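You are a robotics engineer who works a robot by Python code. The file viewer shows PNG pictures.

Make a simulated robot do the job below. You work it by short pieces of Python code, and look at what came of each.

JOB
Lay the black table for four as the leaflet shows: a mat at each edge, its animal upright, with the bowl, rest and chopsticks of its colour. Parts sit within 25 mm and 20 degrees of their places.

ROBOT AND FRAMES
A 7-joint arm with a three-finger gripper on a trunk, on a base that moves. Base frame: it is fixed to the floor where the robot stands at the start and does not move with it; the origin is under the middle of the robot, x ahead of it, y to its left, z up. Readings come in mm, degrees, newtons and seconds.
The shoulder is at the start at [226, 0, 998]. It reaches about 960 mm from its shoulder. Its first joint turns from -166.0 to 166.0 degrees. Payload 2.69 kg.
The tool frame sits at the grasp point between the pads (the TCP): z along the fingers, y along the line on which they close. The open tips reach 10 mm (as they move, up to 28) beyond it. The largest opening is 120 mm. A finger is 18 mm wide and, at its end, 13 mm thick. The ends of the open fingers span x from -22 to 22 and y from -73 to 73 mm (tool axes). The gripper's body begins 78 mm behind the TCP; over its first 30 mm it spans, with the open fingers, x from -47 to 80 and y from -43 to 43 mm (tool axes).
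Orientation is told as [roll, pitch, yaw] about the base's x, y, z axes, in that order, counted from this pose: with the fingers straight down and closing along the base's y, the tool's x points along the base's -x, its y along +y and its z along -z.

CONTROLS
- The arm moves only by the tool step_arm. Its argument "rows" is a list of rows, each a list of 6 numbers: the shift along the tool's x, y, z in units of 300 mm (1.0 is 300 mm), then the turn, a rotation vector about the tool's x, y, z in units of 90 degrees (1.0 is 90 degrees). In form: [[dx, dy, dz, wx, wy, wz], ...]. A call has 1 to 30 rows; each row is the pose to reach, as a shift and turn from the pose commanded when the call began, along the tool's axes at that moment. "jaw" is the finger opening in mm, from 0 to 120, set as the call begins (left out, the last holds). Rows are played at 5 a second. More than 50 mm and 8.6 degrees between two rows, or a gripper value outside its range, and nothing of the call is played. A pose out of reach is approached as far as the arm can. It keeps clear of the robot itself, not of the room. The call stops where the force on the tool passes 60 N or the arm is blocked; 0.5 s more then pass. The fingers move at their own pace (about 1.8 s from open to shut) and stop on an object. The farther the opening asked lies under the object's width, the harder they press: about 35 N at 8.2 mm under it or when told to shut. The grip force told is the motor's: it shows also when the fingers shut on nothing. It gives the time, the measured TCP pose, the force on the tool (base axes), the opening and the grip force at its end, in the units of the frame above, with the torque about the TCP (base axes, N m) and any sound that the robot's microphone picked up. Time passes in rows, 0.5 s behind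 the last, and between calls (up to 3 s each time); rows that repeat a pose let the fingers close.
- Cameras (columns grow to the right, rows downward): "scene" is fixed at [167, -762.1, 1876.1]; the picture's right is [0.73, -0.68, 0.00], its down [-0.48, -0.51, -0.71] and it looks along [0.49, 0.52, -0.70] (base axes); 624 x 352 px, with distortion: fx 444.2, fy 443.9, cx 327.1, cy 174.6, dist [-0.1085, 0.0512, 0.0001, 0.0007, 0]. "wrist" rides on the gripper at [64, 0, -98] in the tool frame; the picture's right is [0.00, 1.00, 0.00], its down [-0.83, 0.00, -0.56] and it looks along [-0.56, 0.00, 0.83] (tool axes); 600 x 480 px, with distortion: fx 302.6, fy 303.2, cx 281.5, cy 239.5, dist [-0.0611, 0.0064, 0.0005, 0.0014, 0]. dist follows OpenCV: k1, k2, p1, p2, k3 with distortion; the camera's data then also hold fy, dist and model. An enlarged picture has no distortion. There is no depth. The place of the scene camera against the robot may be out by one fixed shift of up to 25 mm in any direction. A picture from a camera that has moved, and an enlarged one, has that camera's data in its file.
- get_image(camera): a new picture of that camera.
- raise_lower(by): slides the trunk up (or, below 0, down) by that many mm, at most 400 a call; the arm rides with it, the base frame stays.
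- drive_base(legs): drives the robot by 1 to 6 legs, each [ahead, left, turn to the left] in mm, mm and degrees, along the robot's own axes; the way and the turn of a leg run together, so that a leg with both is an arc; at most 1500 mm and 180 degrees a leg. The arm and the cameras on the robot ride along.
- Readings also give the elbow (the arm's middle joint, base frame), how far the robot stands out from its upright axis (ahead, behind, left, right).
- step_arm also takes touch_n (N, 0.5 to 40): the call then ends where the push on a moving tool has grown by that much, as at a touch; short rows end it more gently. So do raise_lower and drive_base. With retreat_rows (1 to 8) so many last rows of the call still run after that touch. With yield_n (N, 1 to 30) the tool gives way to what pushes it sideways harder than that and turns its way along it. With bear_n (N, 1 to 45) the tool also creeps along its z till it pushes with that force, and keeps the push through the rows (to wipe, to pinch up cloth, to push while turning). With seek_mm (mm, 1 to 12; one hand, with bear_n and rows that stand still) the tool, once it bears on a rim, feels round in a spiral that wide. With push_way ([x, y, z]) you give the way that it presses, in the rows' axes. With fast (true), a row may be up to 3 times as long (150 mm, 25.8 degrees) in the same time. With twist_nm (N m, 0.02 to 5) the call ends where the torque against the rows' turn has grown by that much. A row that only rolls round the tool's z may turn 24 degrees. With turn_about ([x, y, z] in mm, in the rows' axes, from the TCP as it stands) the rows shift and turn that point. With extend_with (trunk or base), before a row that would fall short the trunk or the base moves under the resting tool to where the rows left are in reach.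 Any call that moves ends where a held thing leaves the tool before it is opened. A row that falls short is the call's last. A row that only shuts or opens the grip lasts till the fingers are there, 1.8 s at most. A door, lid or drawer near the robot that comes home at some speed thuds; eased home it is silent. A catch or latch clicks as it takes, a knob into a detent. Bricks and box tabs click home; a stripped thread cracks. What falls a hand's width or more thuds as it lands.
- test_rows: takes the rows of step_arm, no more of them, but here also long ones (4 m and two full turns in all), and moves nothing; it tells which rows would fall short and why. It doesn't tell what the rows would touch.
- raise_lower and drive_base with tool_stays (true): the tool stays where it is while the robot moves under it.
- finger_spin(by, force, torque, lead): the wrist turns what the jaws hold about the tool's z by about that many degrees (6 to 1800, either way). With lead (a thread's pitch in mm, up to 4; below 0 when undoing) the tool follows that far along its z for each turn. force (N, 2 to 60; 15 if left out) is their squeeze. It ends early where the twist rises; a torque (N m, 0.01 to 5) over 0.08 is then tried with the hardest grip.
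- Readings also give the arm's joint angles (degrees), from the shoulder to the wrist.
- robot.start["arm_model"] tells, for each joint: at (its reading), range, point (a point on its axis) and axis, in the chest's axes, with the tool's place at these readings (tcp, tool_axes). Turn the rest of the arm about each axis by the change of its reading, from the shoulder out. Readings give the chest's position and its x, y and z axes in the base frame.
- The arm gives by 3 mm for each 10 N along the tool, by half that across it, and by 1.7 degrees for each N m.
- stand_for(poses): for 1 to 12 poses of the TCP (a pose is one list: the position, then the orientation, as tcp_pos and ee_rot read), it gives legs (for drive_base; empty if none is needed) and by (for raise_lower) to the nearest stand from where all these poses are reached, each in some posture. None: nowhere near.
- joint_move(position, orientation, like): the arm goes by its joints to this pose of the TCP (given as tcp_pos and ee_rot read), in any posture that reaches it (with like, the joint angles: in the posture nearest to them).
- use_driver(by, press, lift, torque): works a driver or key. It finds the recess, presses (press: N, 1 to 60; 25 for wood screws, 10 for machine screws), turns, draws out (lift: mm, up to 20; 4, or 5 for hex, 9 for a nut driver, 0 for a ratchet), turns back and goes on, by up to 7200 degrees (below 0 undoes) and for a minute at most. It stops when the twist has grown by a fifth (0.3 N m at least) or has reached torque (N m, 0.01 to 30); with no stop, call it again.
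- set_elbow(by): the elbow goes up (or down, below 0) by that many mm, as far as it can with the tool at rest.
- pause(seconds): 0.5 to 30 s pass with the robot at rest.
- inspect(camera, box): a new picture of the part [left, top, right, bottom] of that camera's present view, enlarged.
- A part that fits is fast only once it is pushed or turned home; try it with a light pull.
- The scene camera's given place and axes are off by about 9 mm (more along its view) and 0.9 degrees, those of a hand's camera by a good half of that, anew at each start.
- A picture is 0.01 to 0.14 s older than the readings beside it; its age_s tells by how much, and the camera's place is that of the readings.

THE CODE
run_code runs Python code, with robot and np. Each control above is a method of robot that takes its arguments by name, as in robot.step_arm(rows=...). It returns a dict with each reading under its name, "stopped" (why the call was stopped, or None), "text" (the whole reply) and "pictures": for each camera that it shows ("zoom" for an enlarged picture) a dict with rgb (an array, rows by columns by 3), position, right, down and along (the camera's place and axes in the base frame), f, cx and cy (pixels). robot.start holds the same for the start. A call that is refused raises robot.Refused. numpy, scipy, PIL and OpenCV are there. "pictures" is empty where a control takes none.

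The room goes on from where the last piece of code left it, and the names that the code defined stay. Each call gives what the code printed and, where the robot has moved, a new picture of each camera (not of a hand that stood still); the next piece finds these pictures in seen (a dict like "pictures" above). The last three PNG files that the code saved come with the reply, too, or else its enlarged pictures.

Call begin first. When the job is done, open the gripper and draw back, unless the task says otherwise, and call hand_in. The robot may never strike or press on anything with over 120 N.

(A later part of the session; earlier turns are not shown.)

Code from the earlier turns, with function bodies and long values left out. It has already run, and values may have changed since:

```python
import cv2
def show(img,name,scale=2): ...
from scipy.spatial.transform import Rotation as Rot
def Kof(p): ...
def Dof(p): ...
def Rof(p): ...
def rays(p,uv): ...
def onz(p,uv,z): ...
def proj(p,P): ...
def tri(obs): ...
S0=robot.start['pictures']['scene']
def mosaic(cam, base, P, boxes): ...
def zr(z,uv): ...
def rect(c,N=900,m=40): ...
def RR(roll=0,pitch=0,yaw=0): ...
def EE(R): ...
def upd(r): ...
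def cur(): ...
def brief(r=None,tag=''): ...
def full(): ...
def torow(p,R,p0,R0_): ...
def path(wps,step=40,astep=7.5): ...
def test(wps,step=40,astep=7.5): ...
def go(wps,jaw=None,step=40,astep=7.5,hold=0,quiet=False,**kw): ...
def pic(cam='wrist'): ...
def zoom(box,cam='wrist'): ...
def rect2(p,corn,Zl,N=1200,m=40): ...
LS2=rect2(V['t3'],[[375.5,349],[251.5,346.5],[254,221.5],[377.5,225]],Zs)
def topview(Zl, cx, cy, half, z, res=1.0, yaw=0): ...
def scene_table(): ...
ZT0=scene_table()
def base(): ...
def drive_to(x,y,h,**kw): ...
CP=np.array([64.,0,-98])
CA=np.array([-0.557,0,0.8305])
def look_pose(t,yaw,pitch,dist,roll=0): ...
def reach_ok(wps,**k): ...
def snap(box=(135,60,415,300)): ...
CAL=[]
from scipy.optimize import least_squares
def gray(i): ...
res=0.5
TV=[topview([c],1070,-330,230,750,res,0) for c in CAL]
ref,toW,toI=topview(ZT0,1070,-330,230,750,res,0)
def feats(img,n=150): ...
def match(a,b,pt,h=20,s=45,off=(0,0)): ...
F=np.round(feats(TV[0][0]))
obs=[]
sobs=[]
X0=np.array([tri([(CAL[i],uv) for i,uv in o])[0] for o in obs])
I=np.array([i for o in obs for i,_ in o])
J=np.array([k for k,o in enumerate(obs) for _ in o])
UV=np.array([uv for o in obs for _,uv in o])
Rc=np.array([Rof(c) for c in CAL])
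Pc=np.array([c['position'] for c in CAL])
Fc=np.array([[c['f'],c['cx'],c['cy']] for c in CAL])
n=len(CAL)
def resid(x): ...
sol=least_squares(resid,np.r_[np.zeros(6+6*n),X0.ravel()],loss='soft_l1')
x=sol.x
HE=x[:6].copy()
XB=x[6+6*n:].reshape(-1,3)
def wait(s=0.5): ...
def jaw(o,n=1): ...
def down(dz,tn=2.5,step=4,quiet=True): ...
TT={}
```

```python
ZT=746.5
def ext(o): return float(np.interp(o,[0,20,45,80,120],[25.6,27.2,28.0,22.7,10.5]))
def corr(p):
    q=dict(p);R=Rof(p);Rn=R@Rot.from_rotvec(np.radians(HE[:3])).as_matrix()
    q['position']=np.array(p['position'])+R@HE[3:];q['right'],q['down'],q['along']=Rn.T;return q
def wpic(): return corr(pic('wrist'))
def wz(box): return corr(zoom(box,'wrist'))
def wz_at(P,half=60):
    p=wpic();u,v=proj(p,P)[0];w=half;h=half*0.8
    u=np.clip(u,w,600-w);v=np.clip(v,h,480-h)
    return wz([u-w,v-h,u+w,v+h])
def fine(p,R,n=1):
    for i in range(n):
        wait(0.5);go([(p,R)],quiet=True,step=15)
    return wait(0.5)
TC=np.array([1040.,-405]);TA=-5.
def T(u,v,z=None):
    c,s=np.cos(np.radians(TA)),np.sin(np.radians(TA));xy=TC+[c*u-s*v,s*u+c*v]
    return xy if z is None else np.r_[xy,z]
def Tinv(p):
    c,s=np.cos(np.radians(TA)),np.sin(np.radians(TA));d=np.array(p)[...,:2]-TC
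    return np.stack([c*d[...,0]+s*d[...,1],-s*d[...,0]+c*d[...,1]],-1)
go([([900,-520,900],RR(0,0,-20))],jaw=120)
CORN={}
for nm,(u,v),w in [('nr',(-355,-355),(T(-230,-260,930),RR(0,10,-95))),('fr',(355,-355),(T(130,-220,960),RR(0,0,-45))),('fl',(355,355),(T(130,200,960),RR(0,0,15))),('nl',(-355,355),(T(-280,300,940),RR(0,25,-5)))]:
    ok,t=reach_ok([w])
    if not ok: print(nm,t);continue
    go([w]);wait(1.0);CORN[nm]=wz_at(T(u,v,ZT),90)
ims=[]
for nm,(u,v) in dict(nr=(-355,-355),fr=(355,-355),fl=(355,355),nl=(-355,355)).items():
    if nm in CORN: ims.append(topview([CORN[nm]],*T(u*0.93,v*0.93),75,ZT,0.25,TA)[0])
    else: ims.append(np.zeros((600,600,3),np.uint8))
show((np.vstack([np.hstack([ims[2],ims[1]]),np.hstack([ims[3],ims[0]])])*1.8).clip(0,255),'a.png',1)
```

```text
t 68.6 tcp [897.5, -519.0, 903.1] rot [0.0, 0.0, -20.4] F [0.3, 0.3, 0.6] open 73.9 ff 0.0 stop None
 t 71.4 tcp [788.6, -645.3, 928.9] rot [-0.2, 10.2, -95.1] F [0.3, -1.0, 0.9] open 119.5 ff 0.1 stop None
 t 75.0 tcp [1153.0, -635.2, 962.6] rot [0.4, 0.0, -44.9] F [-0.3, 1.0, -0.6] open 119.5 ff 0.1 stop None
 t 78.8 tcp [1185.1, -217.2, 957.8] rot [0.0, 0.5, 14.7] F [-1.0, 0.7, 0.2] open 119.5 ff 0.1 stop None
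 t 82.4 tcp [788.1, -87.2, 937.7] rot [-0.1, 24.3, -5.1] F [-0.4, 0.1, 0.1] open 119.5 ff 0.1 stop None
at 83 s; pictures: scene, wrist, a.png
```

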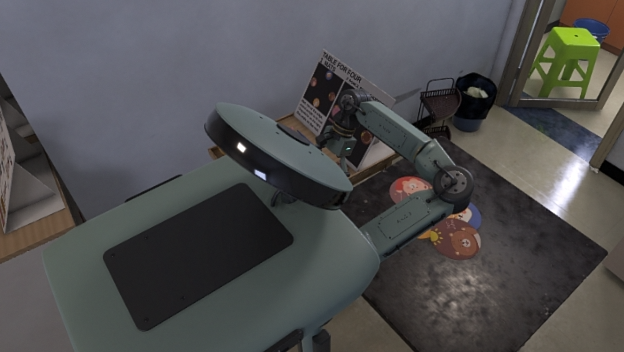

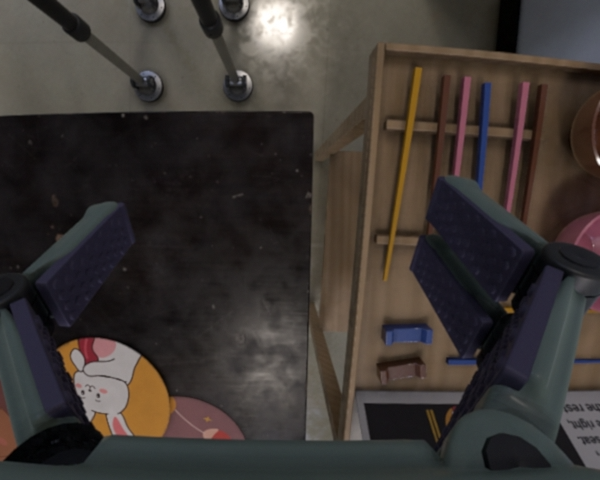

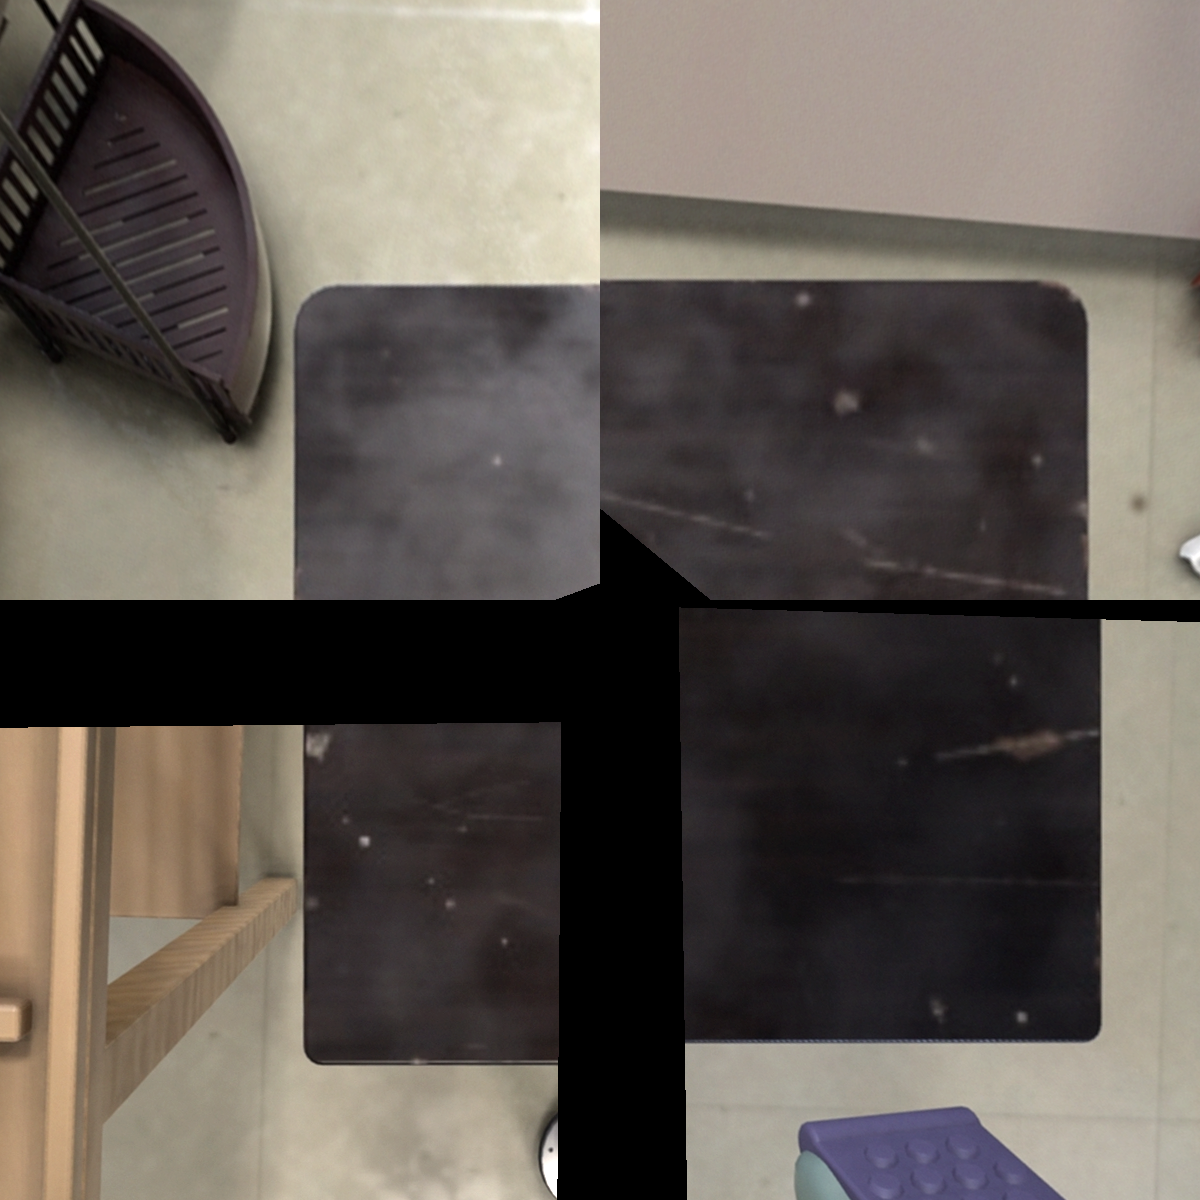

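```python
CW=dict(fl=T(333.8,331.3,ZT),fr=T(334.8,-377.3,ZT),nl=T(-371.3,328.8,ZT),nr=T(-365.8,-380.5,ZT))
# scene corners from the earlier top view
_,tW,_=topview(ZT0[:1],1036,-412,400,750,0.7,-5)
sc=[np.r_[tW(q)[0],750] for q in ([56,52],[1083,69],[57,1066])]
A=np.array([s for s in sobs if s is not None]+sc);B=np.array([XB[k] for k,s in enumerate(sobs) if s is not None]+[CW['fl'],CW['fr'],CW['nl']])
Rs=Rof(S0);Ps=np.array(S0['position']);c=(A-Ps)@Rs;nA=c[:,:2]/c[:,2:];wt=np.r_[np.ones(len(A)-3)*0.5,np.ones(3)*2]
def rs(x):
    c=(B-Ps-x[3:])@(Rs@Rot.from_rotvec(np.radians(x[:3])).as_matrix());return np.r_[((c[:,:2]/c[:,2:]-nA)*1500*wt[:,None]).ravel(),x[:3]/1.0,x[3:]/15]
s=least_squares(rs,np.zeros(6),loss='soft_l1');SE=s.x;print(SE,rs(SE)[-12:-6]/2,np.median(np.abs(rs(SE))))
def scorr(p):
    q=dict(p);q['position']=np.array(p['position'])+SE[3:];q['right'],q['down'],q['along']=(Rof(p)@Rot.from_rotvec(np.radians(SE[:3])).as_matrix()).T;return q
TC=T(-17.1,-24.4);TA=-4.75;HU,HV=351.5,354.5
print(TC,{k:Tinv(v) for k,v in CW.items()})
# templates from the leaflet's small panel (leaflet up = table +u), 1 px = 0.5 mm
LC=dict(yellow=(636.3,1093),brown=(1095.5,633.5),blue=(640,180.5),pink=(182,639))
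TPL={}
for k,(x0,y0) in LC.items():
    s_=135/160.;M=np.array([[s_,0,x0-s_*170],[0,s_,y0-s_*170]])
    TPL[k]=cv2.warpAffine(LS2,M,(341,341),flags=cv2.INTER_CUBIC|cv2.WARP_INVERSE_MAP)
ZT0c=[scorr(z) for z in ZT0]
img,tW,tI=topview(ZT0c,*TC,380,ZT+1,0.7,TA)
img=np.ascontiguousarray((img*1.4).clip(0,255).astype(np.uint8))
cv2.polylines(img,[np.int32(tI([T(a*HU,b*HV) for a,b in((1,1),(1,-1),(-1,-1),(-1,1))]).round())],True,(0,255,0),1)
show(img,'a.png',1);show((np.hstack(list(TPL.values()))*2.).clip(0,255),'b.png',1)
```

```text
[ -0.48   0.32  -0.59 -12.8    0.7  -11.52] [ 0.44 -0.24 -0.21 -1.11 -3.45 -0.19] 0.10630167719747827
[1020.84 -427.82] {'fl': array([352.45, 354.17]), 'fr': array([ 350.36, -354.43]), 'nl': array([-352.66,  354.74]), 'nr': array([-350.25, -354.58])}
at 83 s; pictures: a.png, b.png
```

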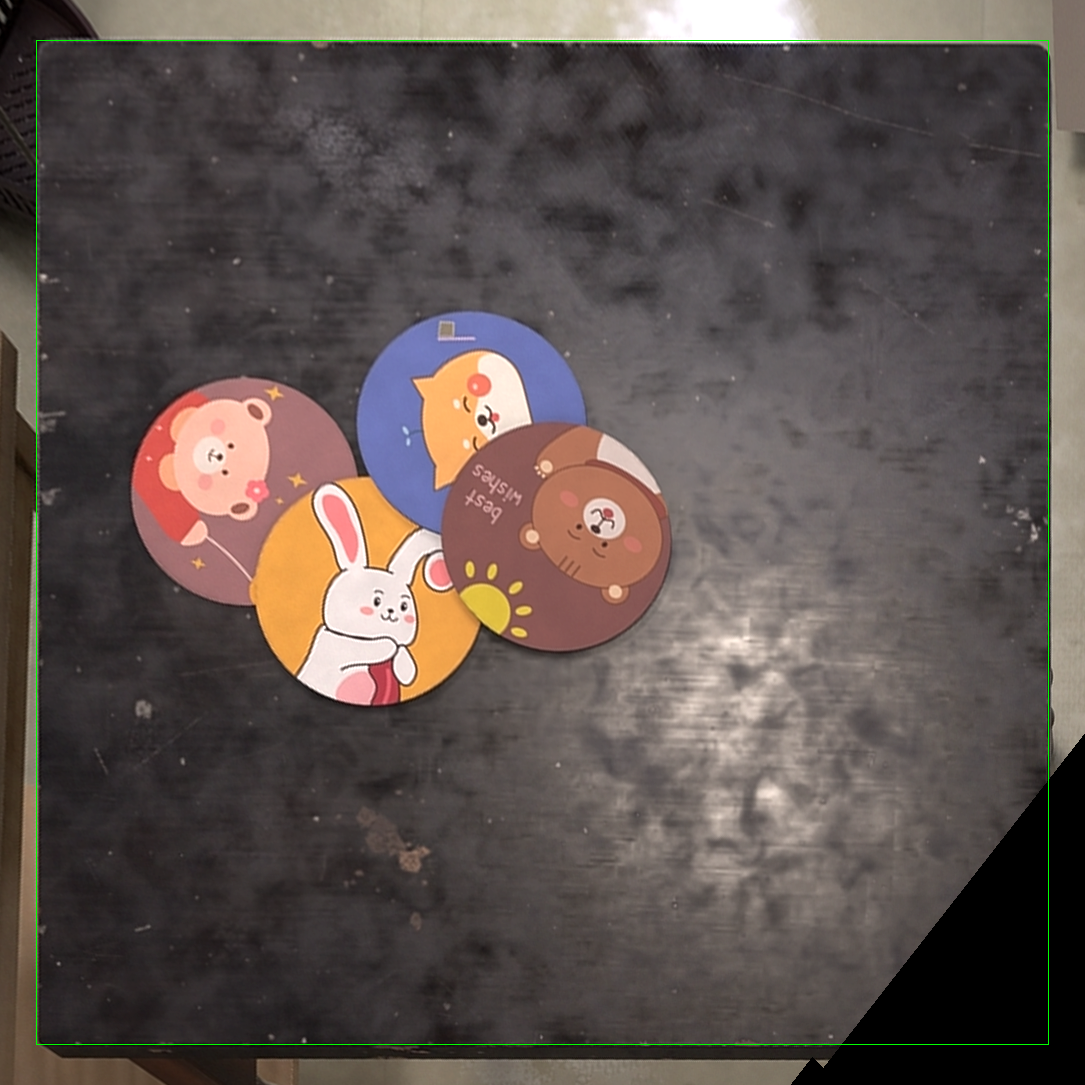

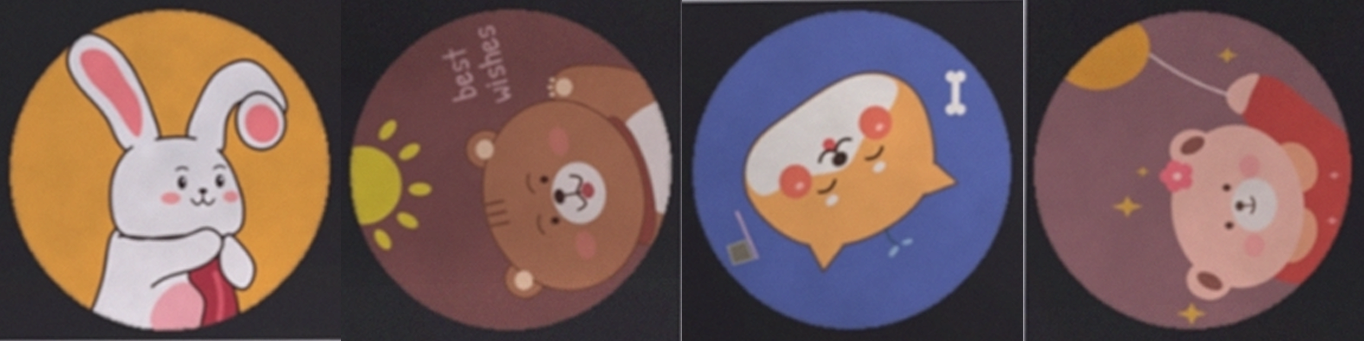

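```python
sift=cv2.SIFT_create(contrastThreshold=0.01,edgeThreshold=15)
def prep(i):
    g=i.astype(np.float32)@[0.35,0.45,0.2];g=g/max(np.percentile(g,98),1)*230;return g.clip(0,255).astype(np.uint8)
yy,xx=np.mgrid[:341,:341];MM=(np.hypot(xx-170,yy-170)<152).astype(np.uint8)
TK={k:sift.detectAndCompute(prep(v),MM) for k,v in TPL.items()}
def matpose(k,pics,guess,half=130,z=None,verbose=True):
    img,tW,tI=topview(pics,*T(*guess),half,z or ZT+2,0.5,TA)
    kp,de=sift.detectAndCompute(prep(img),None);k0,d0=TK[k]
    ms=[m for m,n in cv2.BFMatcher().knnMatch(d0,de,k=2) if m.distance<0.85*n.distance]
    a=np.float32([k0[m.queryIdx].pt for m in ms]);b=np.float32([kp[m.trainIdx].pt for m in ms])
    M,inl=cv2.estimateAffinePartial2D(a,b,ransacReprojThreshold=3,maxIters=5000)
    c=Tinv(tW(M@[170,170,1])[0]);ang=-np.degrees(np.arctan2(M[1,0],M[0,0]));sc=np.hypot(M[0,0],M[1,0])
    if verbose: print(k,'uv',c,'ang %.1f scale %.3f inl %d'%(ang,sc,inl.sum()))
    return c,ang,img
MP={}
for k,g in dict(brown=(4,-10),blue=(80,50),yellow=(-35,120),pink=(35,210)).items():
    MP[k]=matpose(k,ZT0c,g)[:2]
GOAL=dict(yellow=(-HU+85,0),blue=(HU-85,0),brown=(0,-HV+85),pink=(0,HV-85))
c,a=MP['brown']
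print(test([(T(*c,860),RR(0,0,-10)),(T(*c,775),None),(T(*GOAL['brown'],775),RR(0,0,-10-a))]))
```

```text
brown uv [  3.23 -10.16] ang 39.7 scale 1.013 inl 88
blue uv [80.93 49.4 ] ang -112.1 scale 1.002 inl 36
yellow uv [-35.12 119.56] ang -11.5 scale 0.995 inl 57
pink uv [ 34.87 207.84] ang 163.8 scale 1.001 inl 47
every row is in reach
at 83 s; pictures: scene, wrist
```

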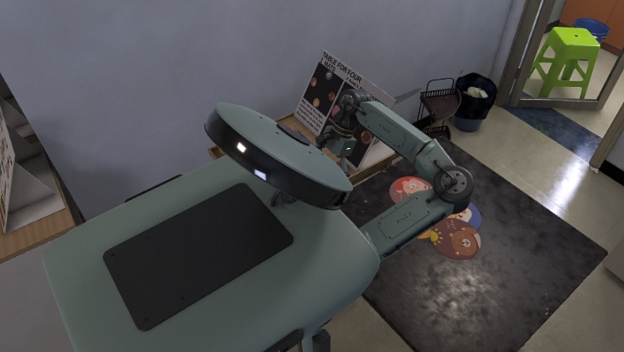

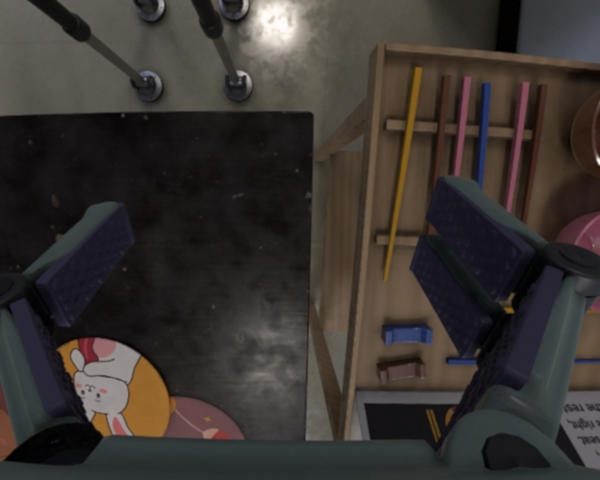

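```python
c,a=MP['brown']
go([(T(-100,100,930),RR(0,0,-8)),(T(c[0],c[1]-15,830),RR(0,0,-8))],jaw=60)
fine(T(c[0],c[1]-15,790),RR(0,0,-8))
r=down(20,2.0,step=2);brief()
r=upd(robot.step_arm(rows=[[0]*6]*5,bear_n=5));brief()
w0=wpic();p0,Rp=cur()
d=np.r_[T(0,-80)-T(0,0),0]
r=go([(p0+d,Rp)],step=8,bear_n=5);full()
show(w0['rgb'],'a.png',1)
```

```text
t 86.3 tcp [1020.3, -455.8, 824.4] rot [0.0, 0.3, -8.2] F [0.2, 0.0, 0.4] open 60.7 ff 0.1 stop None
 t 90.9 tcp [1024.4, -448.6, 777.7] rot [0.1, 0.2, -7.7] F [0.4, -0.2, 1.0] open 60.7 ff 0.0 stop stopped in row 10: the force on the tool changed by as much as was asked; the commanded pose now lies on the row's line, as far along as the tool got
 t 90.9 tcp [1024.4, -448.6, 777.7] rot [0.1, 0.2, -7.7] F [0.4, -0.2, 1.0] open 60.7 ff 0.0 stop stopped in row 10: the force on the tool changed by as much as was asked; the commanded pose now lies on the row's line, as far along as the tool got
 t 92.1 tcp [1024.0, -449.1, 777.2] rot [0.3, 0.1, -7.9] F [0.5, -1.4, 5.1] open 60.7 ff 0.0 stop None
 t 94.6 tcp [1016.0, -528.8, 775.7] rot [0.4, 0.1, -7.6] F [0.7, 1.4, 2.3] open 60.7 ff 0.7 stop None
clock: 94.6
tcp_pos: [1016.0, -528.8, 775.7]
ee_rot: [0.4, 0.1, -7.6]
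force: [0.7, 1.4, 2.3]
torque: [0.15, -0.05, 0.03]
opening: 60.7
finger_force: 0.7
joint angles: [64.4, 90.8, -88.8, 99.1, -88.6, 91.0, -142.5]
elbow: [690.0, -678.5, 1004.4]
joints allow a turn about the tool's z of: [310.0, -30.0]
trunk travel left (down, up): [-575.0, 39.0]
robot x, y, heading: [303.2, -336.0, -5.0]
stands out: [780.0, 306.0, 306.0, 375.0]
chest position: [426.7, -346.1, 997.1]
chest axes: [[0.9964, -0.0849, 0.0002], [0.0849, 0.9964, -0.0001], [-0.0002, 0.0001, 1.0]]
at 95 s; pictures: scene, wrist, a.png
```

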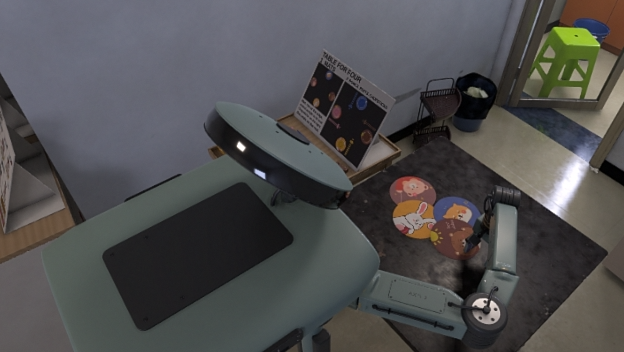

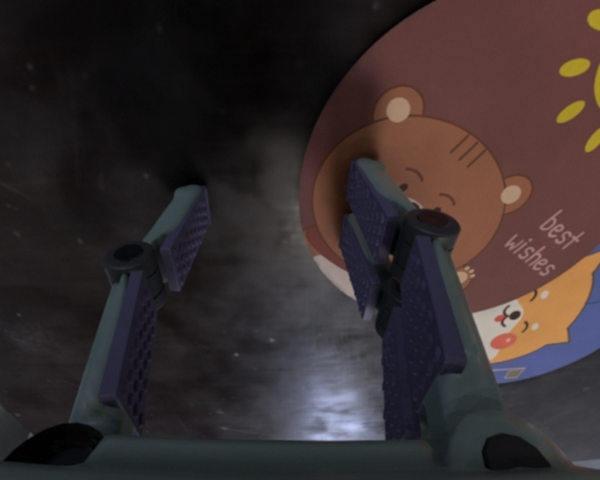

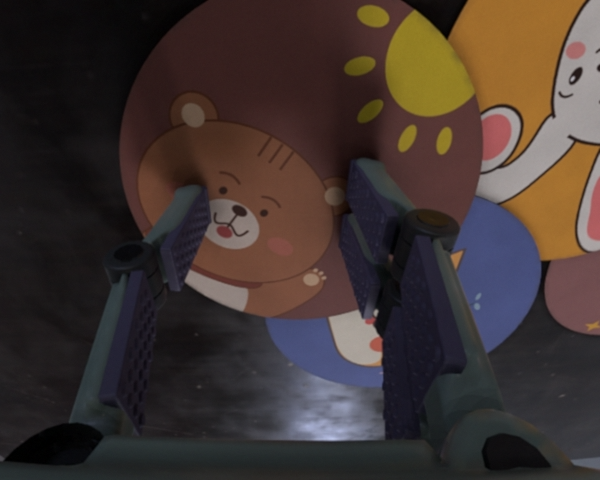

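```python
p,R=cur();go([(p+[0,0,25],R)],quiet=True)
c,a=MP['brown']
fine(T(c[0],c[1]-5,792),RR(0,0,-8))
c2,a2,im=matpose('brown',[wz([135,0,480,330])],c)
r=down(20,2.0,step=2)
r=upd(robot.step_arm(rows=[[0]*6]*8,bear_n=14));brief();print(r.get('mean force'),r['torque'])
w0=wpic()
for i in range(4):
    p0,Rp=cur();d=np.r_[T(0,-6)-T(0,0),0]
    r=go([(p0+d,Rp)],step=2,bear_n=14,hold=2);print(r.get('mean force'),r['torque'])
show(w0['rgb'],'a.png',1)
```

```text
brown uv [  2.46 -10.55] ang 40.2 scale 1.003 inl 17
 t 100.1 tcp [1022.6, -444.4, 777.4] rot [0.1, -0.4, -7.9] F [-0.7, 0.5, 0.2] open 60.7 ff 0.1 stop stopped in row 9: the force on the tool changed by as much as was asked; the commanded pose now lies on the row's line, as far along as the tool got
 t 102.0 tcp [1023.5, -443.2, 777.0] rot [0.9, -0.5, -7.8] F [-0.6, -0.6, 12.2] open 60.7 ff 2.3 stop None
[0.28, 1.29, 12.36] [0.35, 0.02, -0.03]
 t 103.2 tcp [1022.3, -446.3, 777.3] rot [1.3, -0.5, -7.6] F [0.3, 6.6, 15.5] open 61.2 ff 5.0 stop None
[0.35, 7.25, 13.68] [0.7, -0.02, 0.1]
 t 104.4 tcp [1022.4, -452.1, 776.0] rot [1.2, -0.3, -7.8] F [-0.6, 6.9, 16.0] open 61.2 ff 4.6 stop None
[-0.49, 7.64, 14.35] [0.67, 0.0, 0.06]
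 t 105.6 tcp [1021.5, -458.0, 776.0] rot [1.4, -0.5, -7.5] F [-0.4, 7.1, 13.6] open 61.2 ff 5.1 stop None
[0.62, 7.4, 13.93] [0.63, 0.0, -0.03]
 t 106.8 tcp [1021.4, -461.2, 776.5] rot [1.6, -0.3, -7.7] F [0.3, -0.5, 2.0] open 59.6 ff 0.1 stop stopped in row 3: the held thing left the tool; the commanded pose is now the measured one
None [-0.01, 0.03, -0.01]
at 107 s; pictures: scene, wrist, a.png
```

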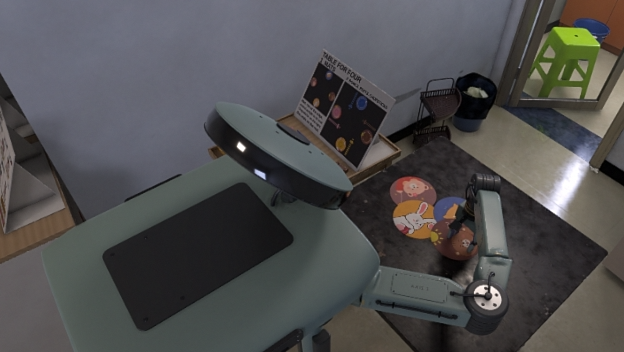

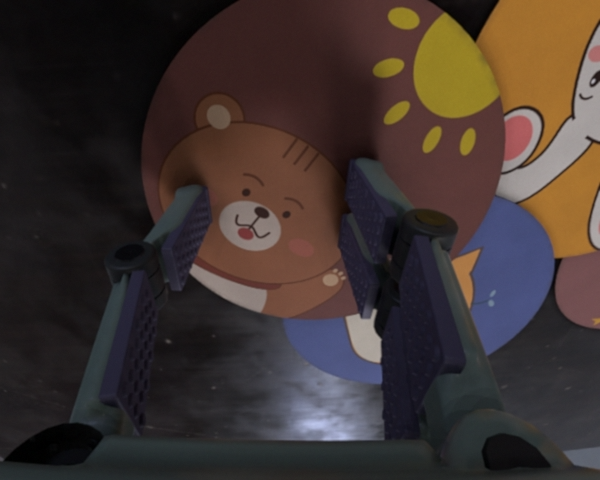

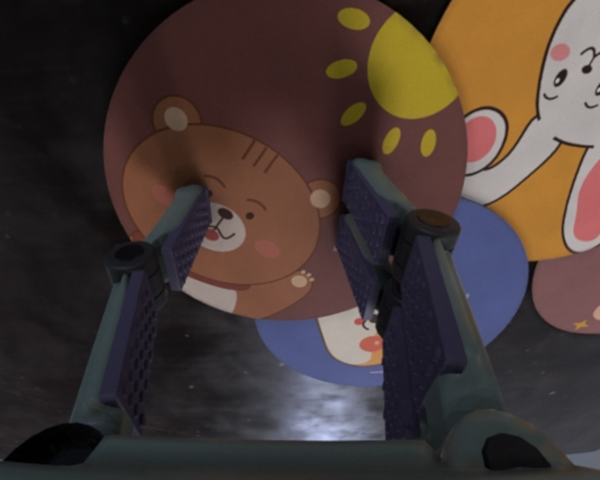

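```python
z1=wz([150,160,240,300]);z2=wz([310,140,410,250])
p,R=cur();go([(p+[0,0,30],RR(0,0,-8))],quiet=True)
jaw(120);wait(0.5)
z3=wz([400,160,520,290]);z4=wz([60,180,170,280])
show((np.vstack([np.hstack([z1['rgb'],z2['rgb']]),np.hstack([z4['rgb'],z3['rgb']])])*2.).clip(0,255),'a.png',1)
```

```text
at 109 s; pictures: scene, wrist, a.png
```

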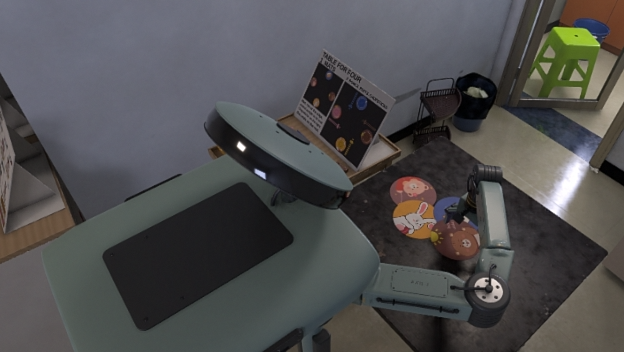

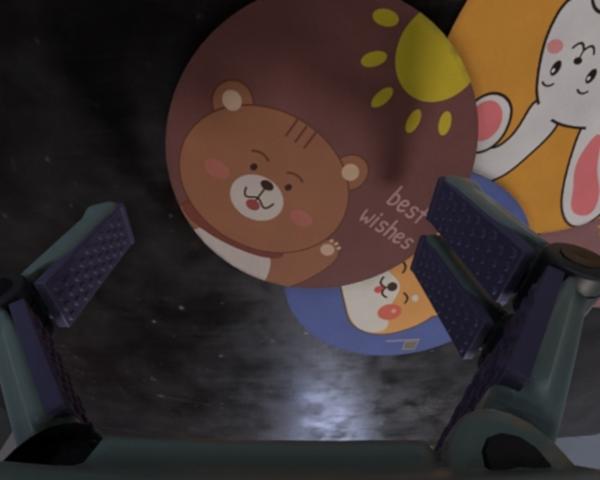

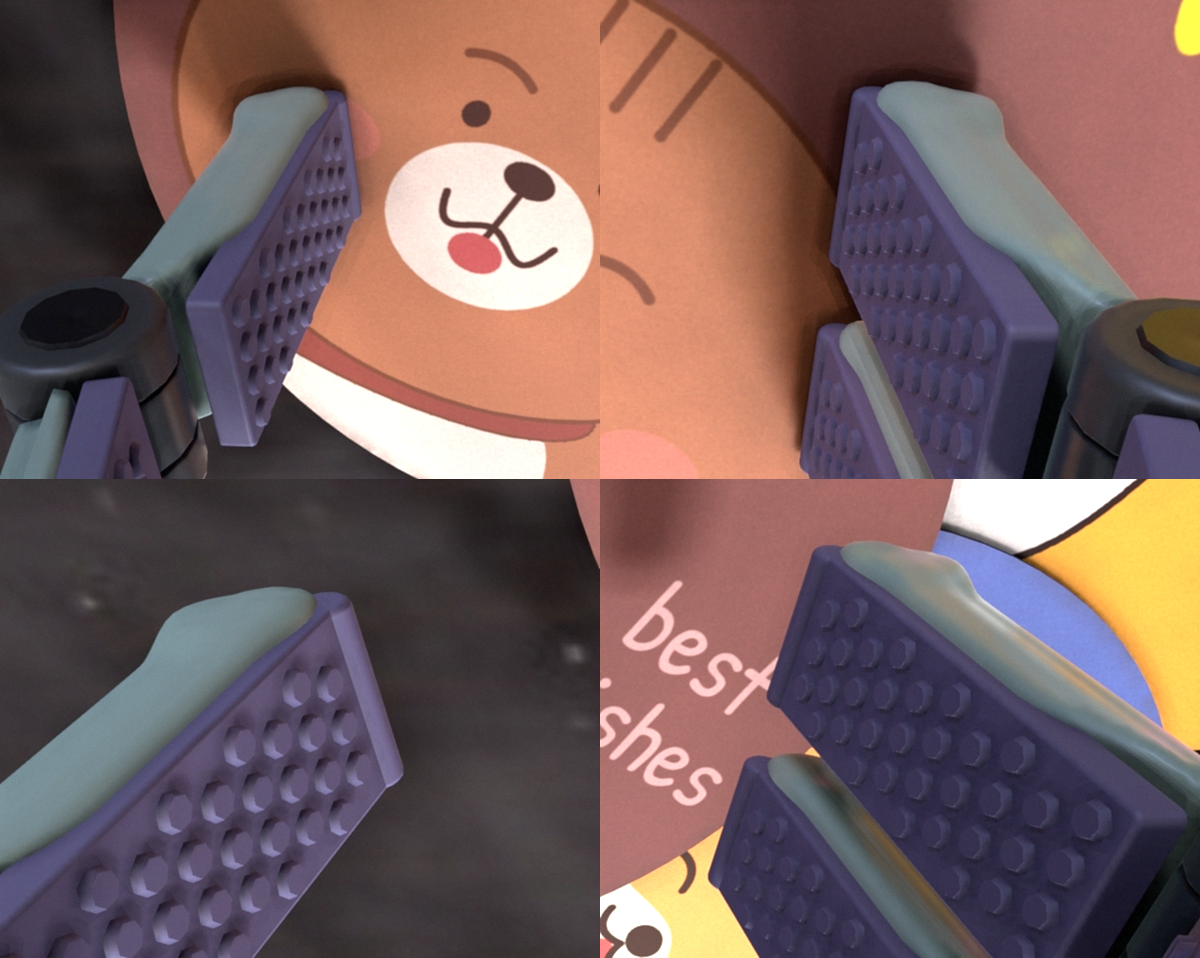

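```python
c,a,_=matpose('brown',[wz([135,0,480,330])],c)
jaw(20)
w=(T(c[0],c[1]-62,795),RR(0,0,-95));print(test([w]))
go([w]);fine(*w)
r=down(25,2.0,step=2)
r=upd(robot.step_arm(rows=[[0]*6]*8,bear_n=10));brief();print(r.get('mean force'),r['torque'])
w0=wpic()
for i in range(2):
    p0,Rp=cur();d=np.r_[T(0,-6)-T(0,0),0]
    r=go([(p0+d,Rp)],step=2,bear_n=10,hold=3);print(r.get('mean force'),r['torque'])
show(w0['rgb'],'a.png',1)
```

```text
brown uv [  4.39 -11.86] ang 40.3 scale 1.016 inl 42
every row is in reach
 t 113.6 tcp [1018.1, -501.5, 798.0] rot [0.2, -0.1, -95.3] F [0.4, 0.8, -0.4] open 20.1 ff 0.0 stop None
 t 118.0 tcp [1020.1, -499.1, 777.7] rot [0.2, -0.2, -95.1] F [-0.3, -0.6, 1.6] open 20.1 ff 0.1 stop stopped in row 12: the force on the tool changed by as much as was asked; the commanded pose now lies on the row's line, as far along as the tool got
 t 119.7 tcp [1020.5, -500.9, 776.2] rot [0.2, 0.3, -95.0] F [-0.8, -1.9, 10.0] open 20.1 ff 0.1 stop None
[-1.09, -0.67, 9.26] [0.1, -0.03, -0.01]
 t 121.2 tcp [1019.1, -504.0, 775.3] rot [0.3, 0.8, -94.8] F [0.7, 5.2, 10.0] open 19.6 ff 0.0 stop None
[0.31, 5.06, 9.43] [0.22, -0.03, 0.03]
 t 122.6 tcp [1019.3, -508.7, 776.6] rot [0.3, 0.8, -94.8] F [0.0, 3.5, 9.2] open 19.6 ff 0.1 stop None
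[0.33, 4.57, 9.48] [0.24, -0.07, 0.03]
at 123 s; pictures: scene, wrist, a.png
```

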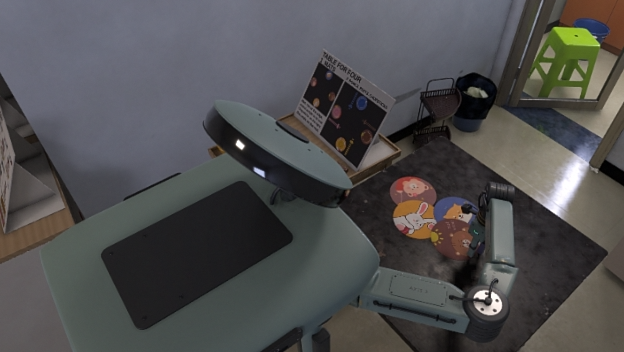

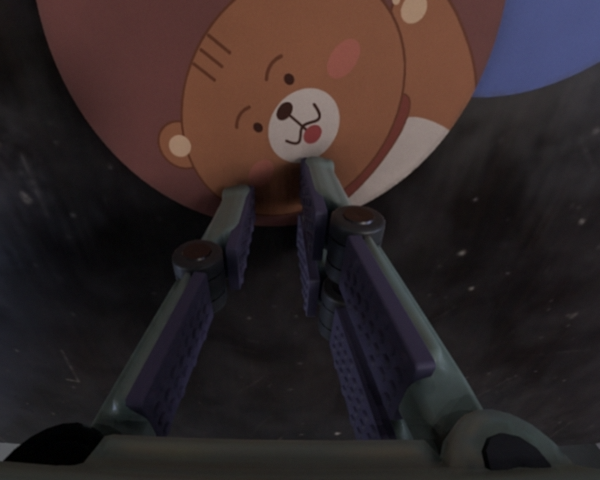

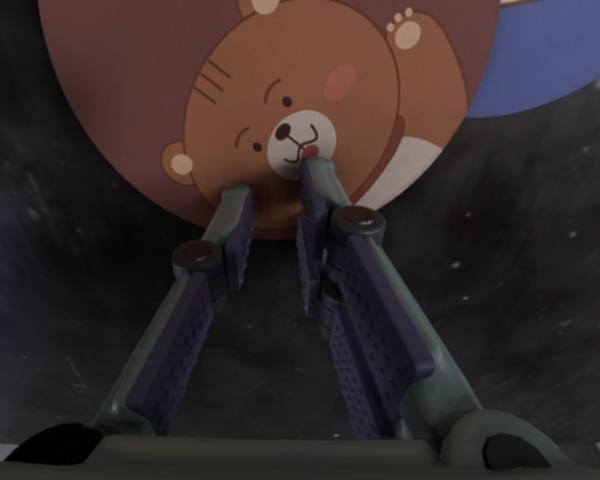

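```python
def lean(yaw,th,psi):
    # down vector in tool axes
    t,s=np.radians(th),np.radians(psi);d=np.array([-np.sin(t)*np.cos(s),-np.sin(t)*np.sin(s),np.cos(t)])
    ax=np.cross(d,[0,0,1]);n=np.linalg.norm(ax)
    Q=Rot.from_rotvec(ax/n*np.arcsin(n)).as_matrix() if n>1e-9 else np.eye(3)
    return RR(0,0,yaw)@Q
p,R=cur();go([(p+[0,0,35],RR(0,0,-95))],quiet=True)
jaw(0)
R=lean(-60,30,20);print(R.T@[0,0,-1],EE(R))
tip=np.array([-22,1,25.6])
w=(T(c[0],c[1]-30,765)-R@tip,R);print(test([w]))
go([w]);fine(*w)
r=down(25,2.0,step=2);print('tip',cur()[0]+cur()[1]@tip)
dn=list(cur()[1].T@[0,0,-1])
r=upd(robot.step_arm(rows=[[0]*6]*8,bear_n=8,push_way=dn));brief();print(r.get('mean force'),r['torque'])
w0=wpic()
for i in range(2):
    p0,Rp=cur();d=np.r_[T(0,-8)-T(0,0),0]
    r=go([(p0+d,Rp)],step=2,bear_n=8,hold=3,push_way=list(Rp.T@[0,0,-1]));print(r.get('mean force'),r['torque'])
show(w0['rgb'],'a.png',1)
```

```text
[-0.47 -0.17  0.87] [ 11.17  28.02 -57.2 ]
every row is in reach
 t 126.2 tcp [1014.5, -461.6, 797.7] rot [11.0, 28.1, -57.4] F [0.3, 0.3, -0.4] open 0.1 ff 28.1 stop None
 t 130.3 tcp [1011.6, -467.5, 781.8] rot [11.4, 28.0, -56.6] F [0.3, 0.2, 0.4] open 0.1 ff 28.6 stop stopped in row 11: the force on the tool changed by as much as was asked; the commanded pose now lies on the row's line, as far along as the tool got
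tip [1020.9  -470.63  749.49]
 t 132.0 tcp [1010.8, -467.9, 780.1] rot [11.8, 28.1, -56.5] F [-0.1, 0.2, 7.8] open 0.1 ff 27.8 stop None
[-0.54, 0.83, 7.1] [0.01, -0.07, 0.0]
 t 133.6 tcp [1011.4, -475.0, 781.6] rot [11.9, 28.2, -56.4] F [0.4, 2.4, 7.4] open 0.1 ff 28.0 stop None
[0.69, 2.79, 7.52] [0.03, -0.05, 0.08]
 t 135.2 tcp [1010.8, -484.0, 781.0] rot [11.9, 28.3, -56.4] F [0.0, 3.6, 8.2] open 0.1 ff 28.6 stop None
[-0.04, 3.32, 7.55] [0.07, -0.07, 0.04]
at 135 s; pictures: scene, wrist, a.png
```

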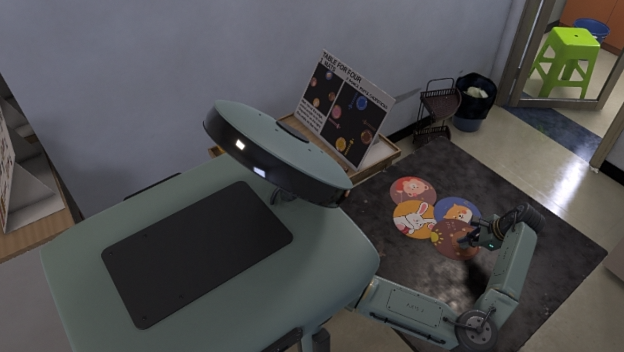

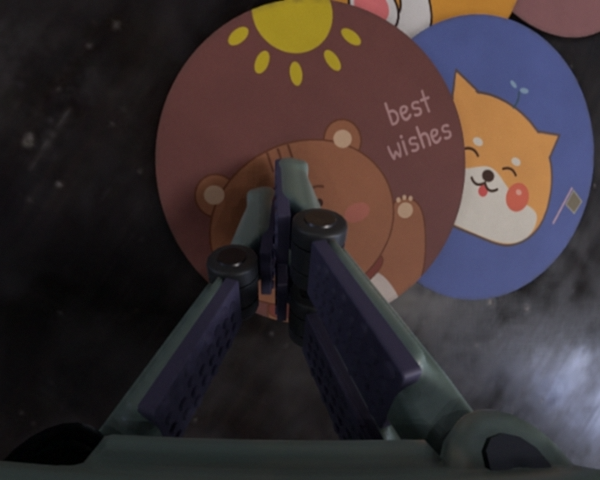

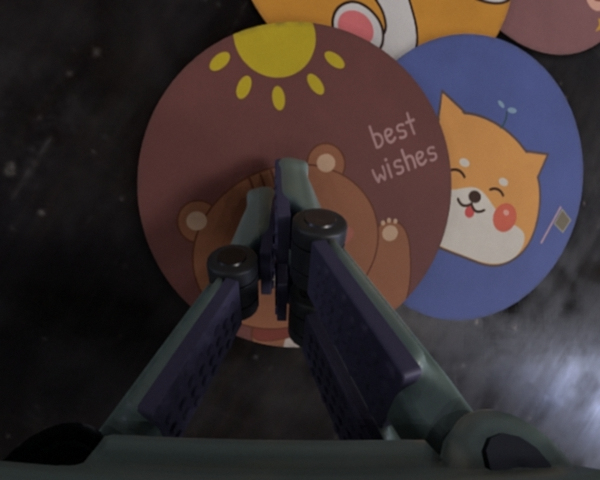

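```python
RM=80.
def rot2(a): a=np.radians(a);return np.array([[np.cos(a),-np.sin(a)],[np.sin(a),np.cos(a)]])
def pusher(c,h,o,back=False,gap=0):
    """tool xy (world) and yaw for a disc at c (table frame) pushed along heading h (table frame)"""
    s=-1 if back else 1;L=np.hypot(13,o);nv=np.array([s*o,-13])/L
    D=np.array([s*15.5,0])+nv*(np.sqrt(RM**2-L*L/4)+gap)
    yaw=h+TA-np.degrees(np.arctan2(nv[1],nv[0]))
    return T(*c)-rot2(yaw)@D,yaw
def lift(dz=40):
    p,R=cur();return go([(p+[0,0,dz],R)],quiet=True,step=20)
def set_down(xy,yaw,o,ztop=755,bear=2.5):
    R=RR(0,0,yaw);z=ztop+ext(o)+6
    go([(np.r_[xy,z+25],R)],jaw=o,quiet=True);wait(1.0);fine(np.r_[xy,z],R)
    r=go([(np.r_[xy,ZT+ext(o)-4],R)],step=2,touch_n=2.0,quiet=True)
    r=upd(robot.step_arm(rows=[[0]*6]*3,bear_n=bear))
    print('down: tip z %.1f'%(r['tcp_pos'][2]-ext(o)),'xy err',np.array(r['tcp_pos'][:2])-xy,r.get('mean force'))
def slide(poses,bear=2.5):
    r=None
    while poses:
        p0,Rc_=cur();ch,poses=poses[:30],poses[30:]
        r=upd(robot.step_arm(rows=[torow(np.r_[xy,p0[2]],RR(0,0,y),p0,Rc_) for xy,y in ch],bear_n=bear))
        if r['stopped'] or 'out of reach' in r['text']: print(r['text']);break
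    brief(r);return r
lift(40)
c,a,_=matpose('brown',[wz([100,0,500,330])],c)
h=-62;o=45
xy,yaw=pusher(c,h,o,gap=14);print(Tinv(xy),yaw)
set_down(xy,yaw,o)
w0=wpic();show(w0['rgb'],'a.png',1)
dv=rot2(h)@[1,0]
slide([pusher(c+dv*s,h,o) for s in np.arange(-10,31,4)])
```

```text
brown uv [  4.02 -12.84] ang 41.0 scale 1.002 inl 36
[-49.26  78.2 ] -50.63658176691071
 t 142.7 tcp [977.7, -346.1, 776.9] rot [0.1, -0.1, -50.6] F [-1.2, -0.6, 2.7] open 44.6 ff 0.0 stop stopped in row 9: the force on the tool changed by as much as was asked; the commanded pose now lies on the row's line, as far along as the tool got
down: tip z 749.7 xy err [-0.03 -1.39] [-0.37, 0.41, 2.03]
 t 146.5 tcp [995.2, -385.7, 778.0] rot [-0.1, -0.1, -51.0] F [0.0, 1.5, 2.7] open 44.6 ff 0.1 stop None
at 147 s; pictures: scene, wrist, a.png
```

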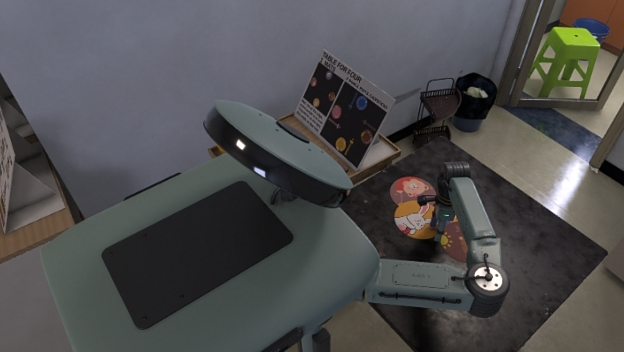

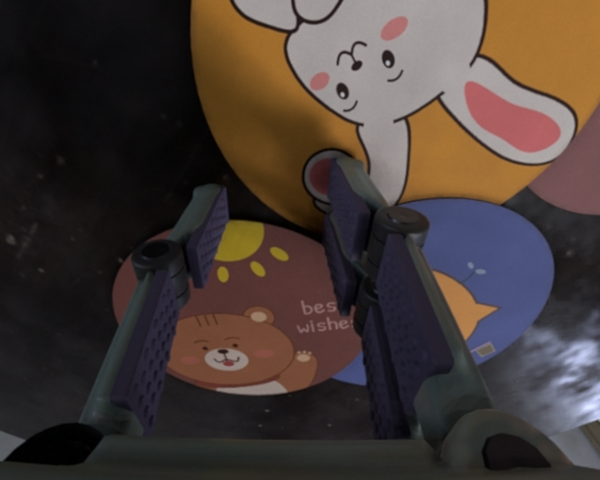

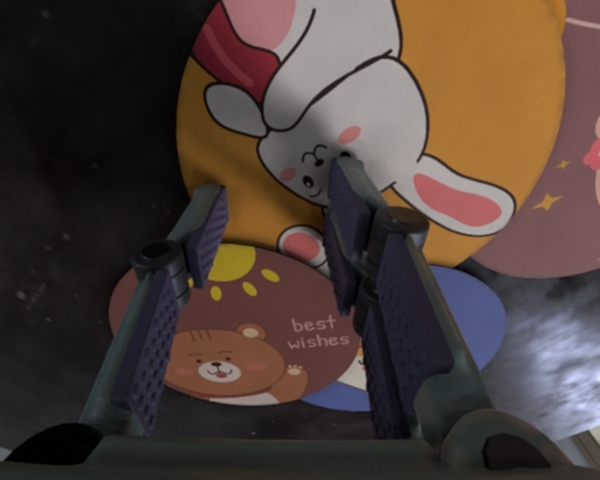

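```python
slide([pusher(c+dv*s,h,o) for s in np.arange(33,111,3)])
show(wpic()['rgb'],'a.png',1)
lift(30)
def view(uv,yaw=None,pitch=15,dist=290,zq=None):
    if yaw is None: yaw=EE(cur()[1])[2]
    w=look_pose(T(*uv,ZT),yaw,pitch,dist)
    p,R=cur()
    wps=[w] if p[2]>ZT+55 else [(p+[0,0,30],R),w]
    go(wps,jaw=120,quiet=True);wait(1.2)
    return [wz([130,60,430,300]),wz([130,195,430,435])]
pc=view((45,10),-60,15,340)
for k,g in dict(brown=c+dv*110,blue=MP['blue'][0],yellow=MP['yellow'][0]).items(): MP[k]=matpose(k,pc,g)[:2]
print(c+dv*110)
```

```text
t 152.2 tcp [1026.4, -458.2, 778.5] rot [0.1, 0.3, -50.6] F [-0.2, 1.7, 2.3] open 44.6 ff 0.3 stop None
brown uv [ 31.49 -56.56] ang 43.4 scale 0.988 inl 69
blue uv [84.99 40.82] ang -110.9 scale 0.996 inl 28
yellow uv [-31.31 110.72] ang -10.9 scale 0.995 inl 33
[  55.66 -109.96]
at 156 s; pictures: scene, wrist, a.png
```

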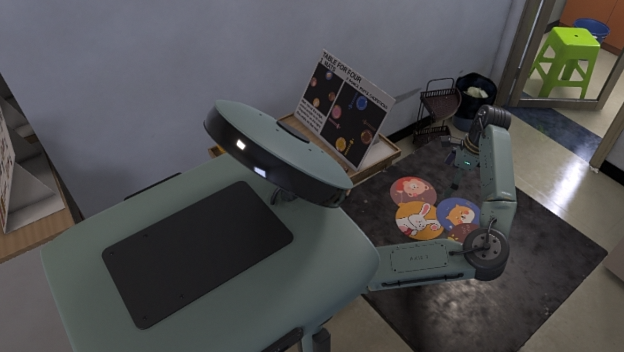

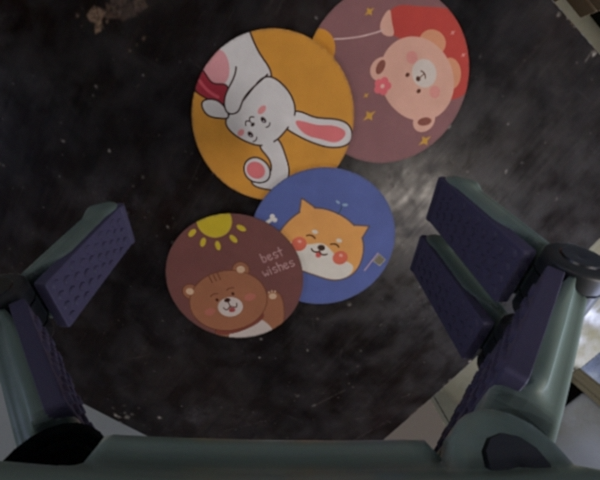

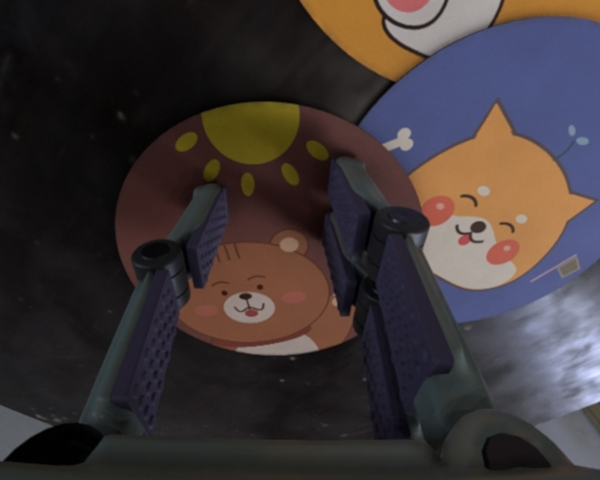

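```python
def arc(c,h,dh,L,step=4,gap=10,pre=0):
    c=np.array(c,float);out=[];dv=rot2(h)@[1,0]
    for s in np.arange(-gap+step/2,pre+1e-6,step/2 if gap<0 else step): out.append((c+dv*s,h))
    c=c+dv*pre;n=max(1,int(np.ceil(max(L/step,abs(dh)/2.5))))
    for i in range(1,n+1):
        f=i/n;a=np.radians(dh*f);ch=L*f*(np.sinc(a/2/np.pi))
        out.append((c+rot2(h+dh*f/2)@[ch,0],h+dh*f))
    return out
def push(c,h,dh,L,o=80,back=False,gap=10,pre=0,ztop=750,step=4,bear=2.5,dry=False):
    xy,yaw=pusher(c,h,o,back,gap);A=arc(c,h,dh,L,step,gap,pre);P=[pusher(cc,hh,o,back) for cc,hh in A]
    z=ZT+ext(o);wps=[(np.r_[xy,z+45],RR(0,0,yaw)),(np.r_[xy,z],None)]+[(np.r_[q,z],RR(0,0,y)) for q,y in P[len(P)//3::max(1,len(P)//3)]+P[-1:]]
    ok,t=reach_ok(wps);print('start',Tinv(xy),'yaw %.0f..%.0f'%(yaw,P[-1][1]),'end',A[-1],t)
    if dry or not ok: return None
    set_down(xy,yaw,o,ztop,bear);slide(P,bear);global WL;WL=wpic()
    # ease back from the rim, then up
    p,R=cur();b=np.r_[rot2(A[-1][1]+TA)@[-3,0],1.5]
    go([(p+b,R),(p+b+[0,0,35],R)],quiet=True,step=12)
    return A[-1][0]
e=push(MP['brown'][0],-28,-43,112,o=50,gap=8,pre=10)
show(WL['rgb'],'a.png',1)
pc=view((90,-60),-60,15,340)
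MP['brown']=matpose('brown',pc,e)[:2];MP['blue']=matpose('blue',pc,MP['blue'][0])[:2]
```

```text
start [-57.5  -13.66] yaw -18..-61 end (array([ 111.36, -144.44]), -71.0) every row is in reach
 t 162.2 tcp [962.8, -437.5, 774.3] rot [0.1, 0.1, -18.3] F [0.4, 0.0, 0.2] open 50.5 ff 0.0 stop stopped in row 8: the force on the tool changed by as much as was asked; the commanded pose now lies on the row's line, as far along as the tool got
down: tip z 747.1 xy err [ 0.4  -0.83] [-0.43, 0.24, 1.89]
 t 170.6 tcp [1092.7, -494.2, 777.8] rot [0.0, 0.0, -61.3] F [0.3, 1.0, 1.7] open 50.5 ff 0.2 stop None
brown uv [ 106.28 -121.55] ang 20.3 scale 0.991 inl 71
blue uv [118.89  20.9 ] ang -116.3 scale 0.990 inl 36
at 174 s; pictures: scene, wrist, a.png
```

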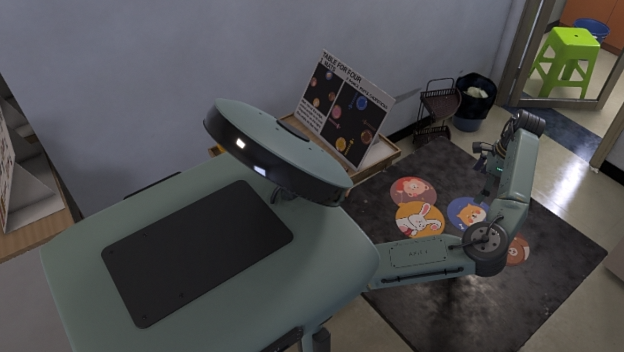

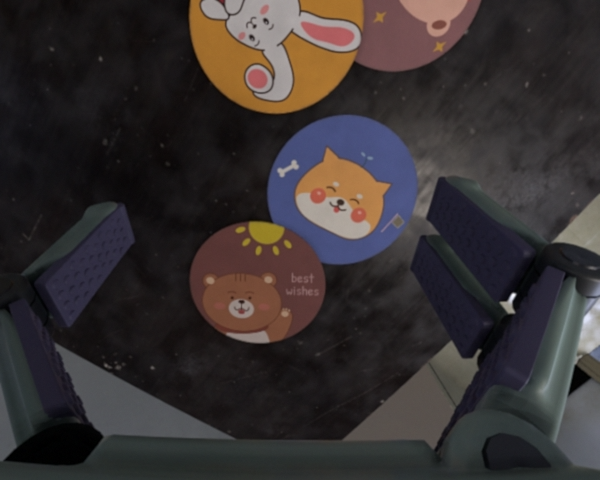

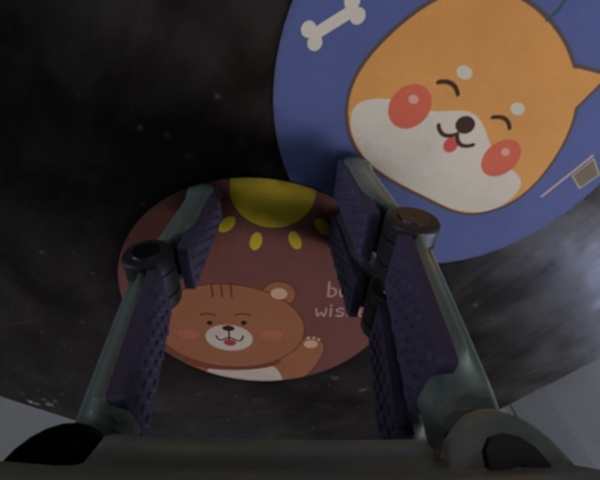

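```python
print(Tinv(base()[:2]))
go([(T(-60,-60,900),RR(0,0,-60))],quiet=True)
drive_to(*T(-680,20),TA);print(Tinv(base()[:2]));wait(1)
go([(T(60,-100,860),RR(0,0,-150))],quiet=True)
e=push(MP['brown'][0],-162,-20,100,o=60,gap=8,pre=5,bear=5)
if e is not None:
    show(WL['rgb'],'a.png',1)
    pc=view((60,-80),-100,15,320)
    MP['brown']=matpose('brown',pc,e)[:2];MP['blue']=matpose('blue',pc,MP['blue'][0])[:2]
```

```text
[-722.79   32.17]
base [342.7, -350.7, -4.7] None
[-682.2   20.7]
start [197.55 -88.45] yaw -155..-175 end (array([   3.  , -136.94]), -182.0) every row is in reach
 t 186.6 tcp [1212.5, -532.9, 773.3] rot [0.0, -0.2, -154.7] F [-0.4, -0.1, -0.3] open 60.1 ff 0.1 stop stopped in row 7: the force on the tool changed by as much as was asked; the commanded pose now lies on the row's line, as far along as the tool got
down: tip z 747.6 xy err [ 2.12 -0.68] [-0.68, 0.06, 3.84]
 t 193.4 tcp [1101.8, -571.1, 774.1] rot [0.1, 0.7, -174.6] F [2.6, -0.2, 5.4] open 60.7 ff 0.6 stop None
brown uv [  38.83 -135.15] ang 10.6 scale 0.989 inl 85
blue uv [118.91  20.04] ang -116.7 scale 0.989 inl 30
at 199 s; pictures: scene, wrist, a.png
```

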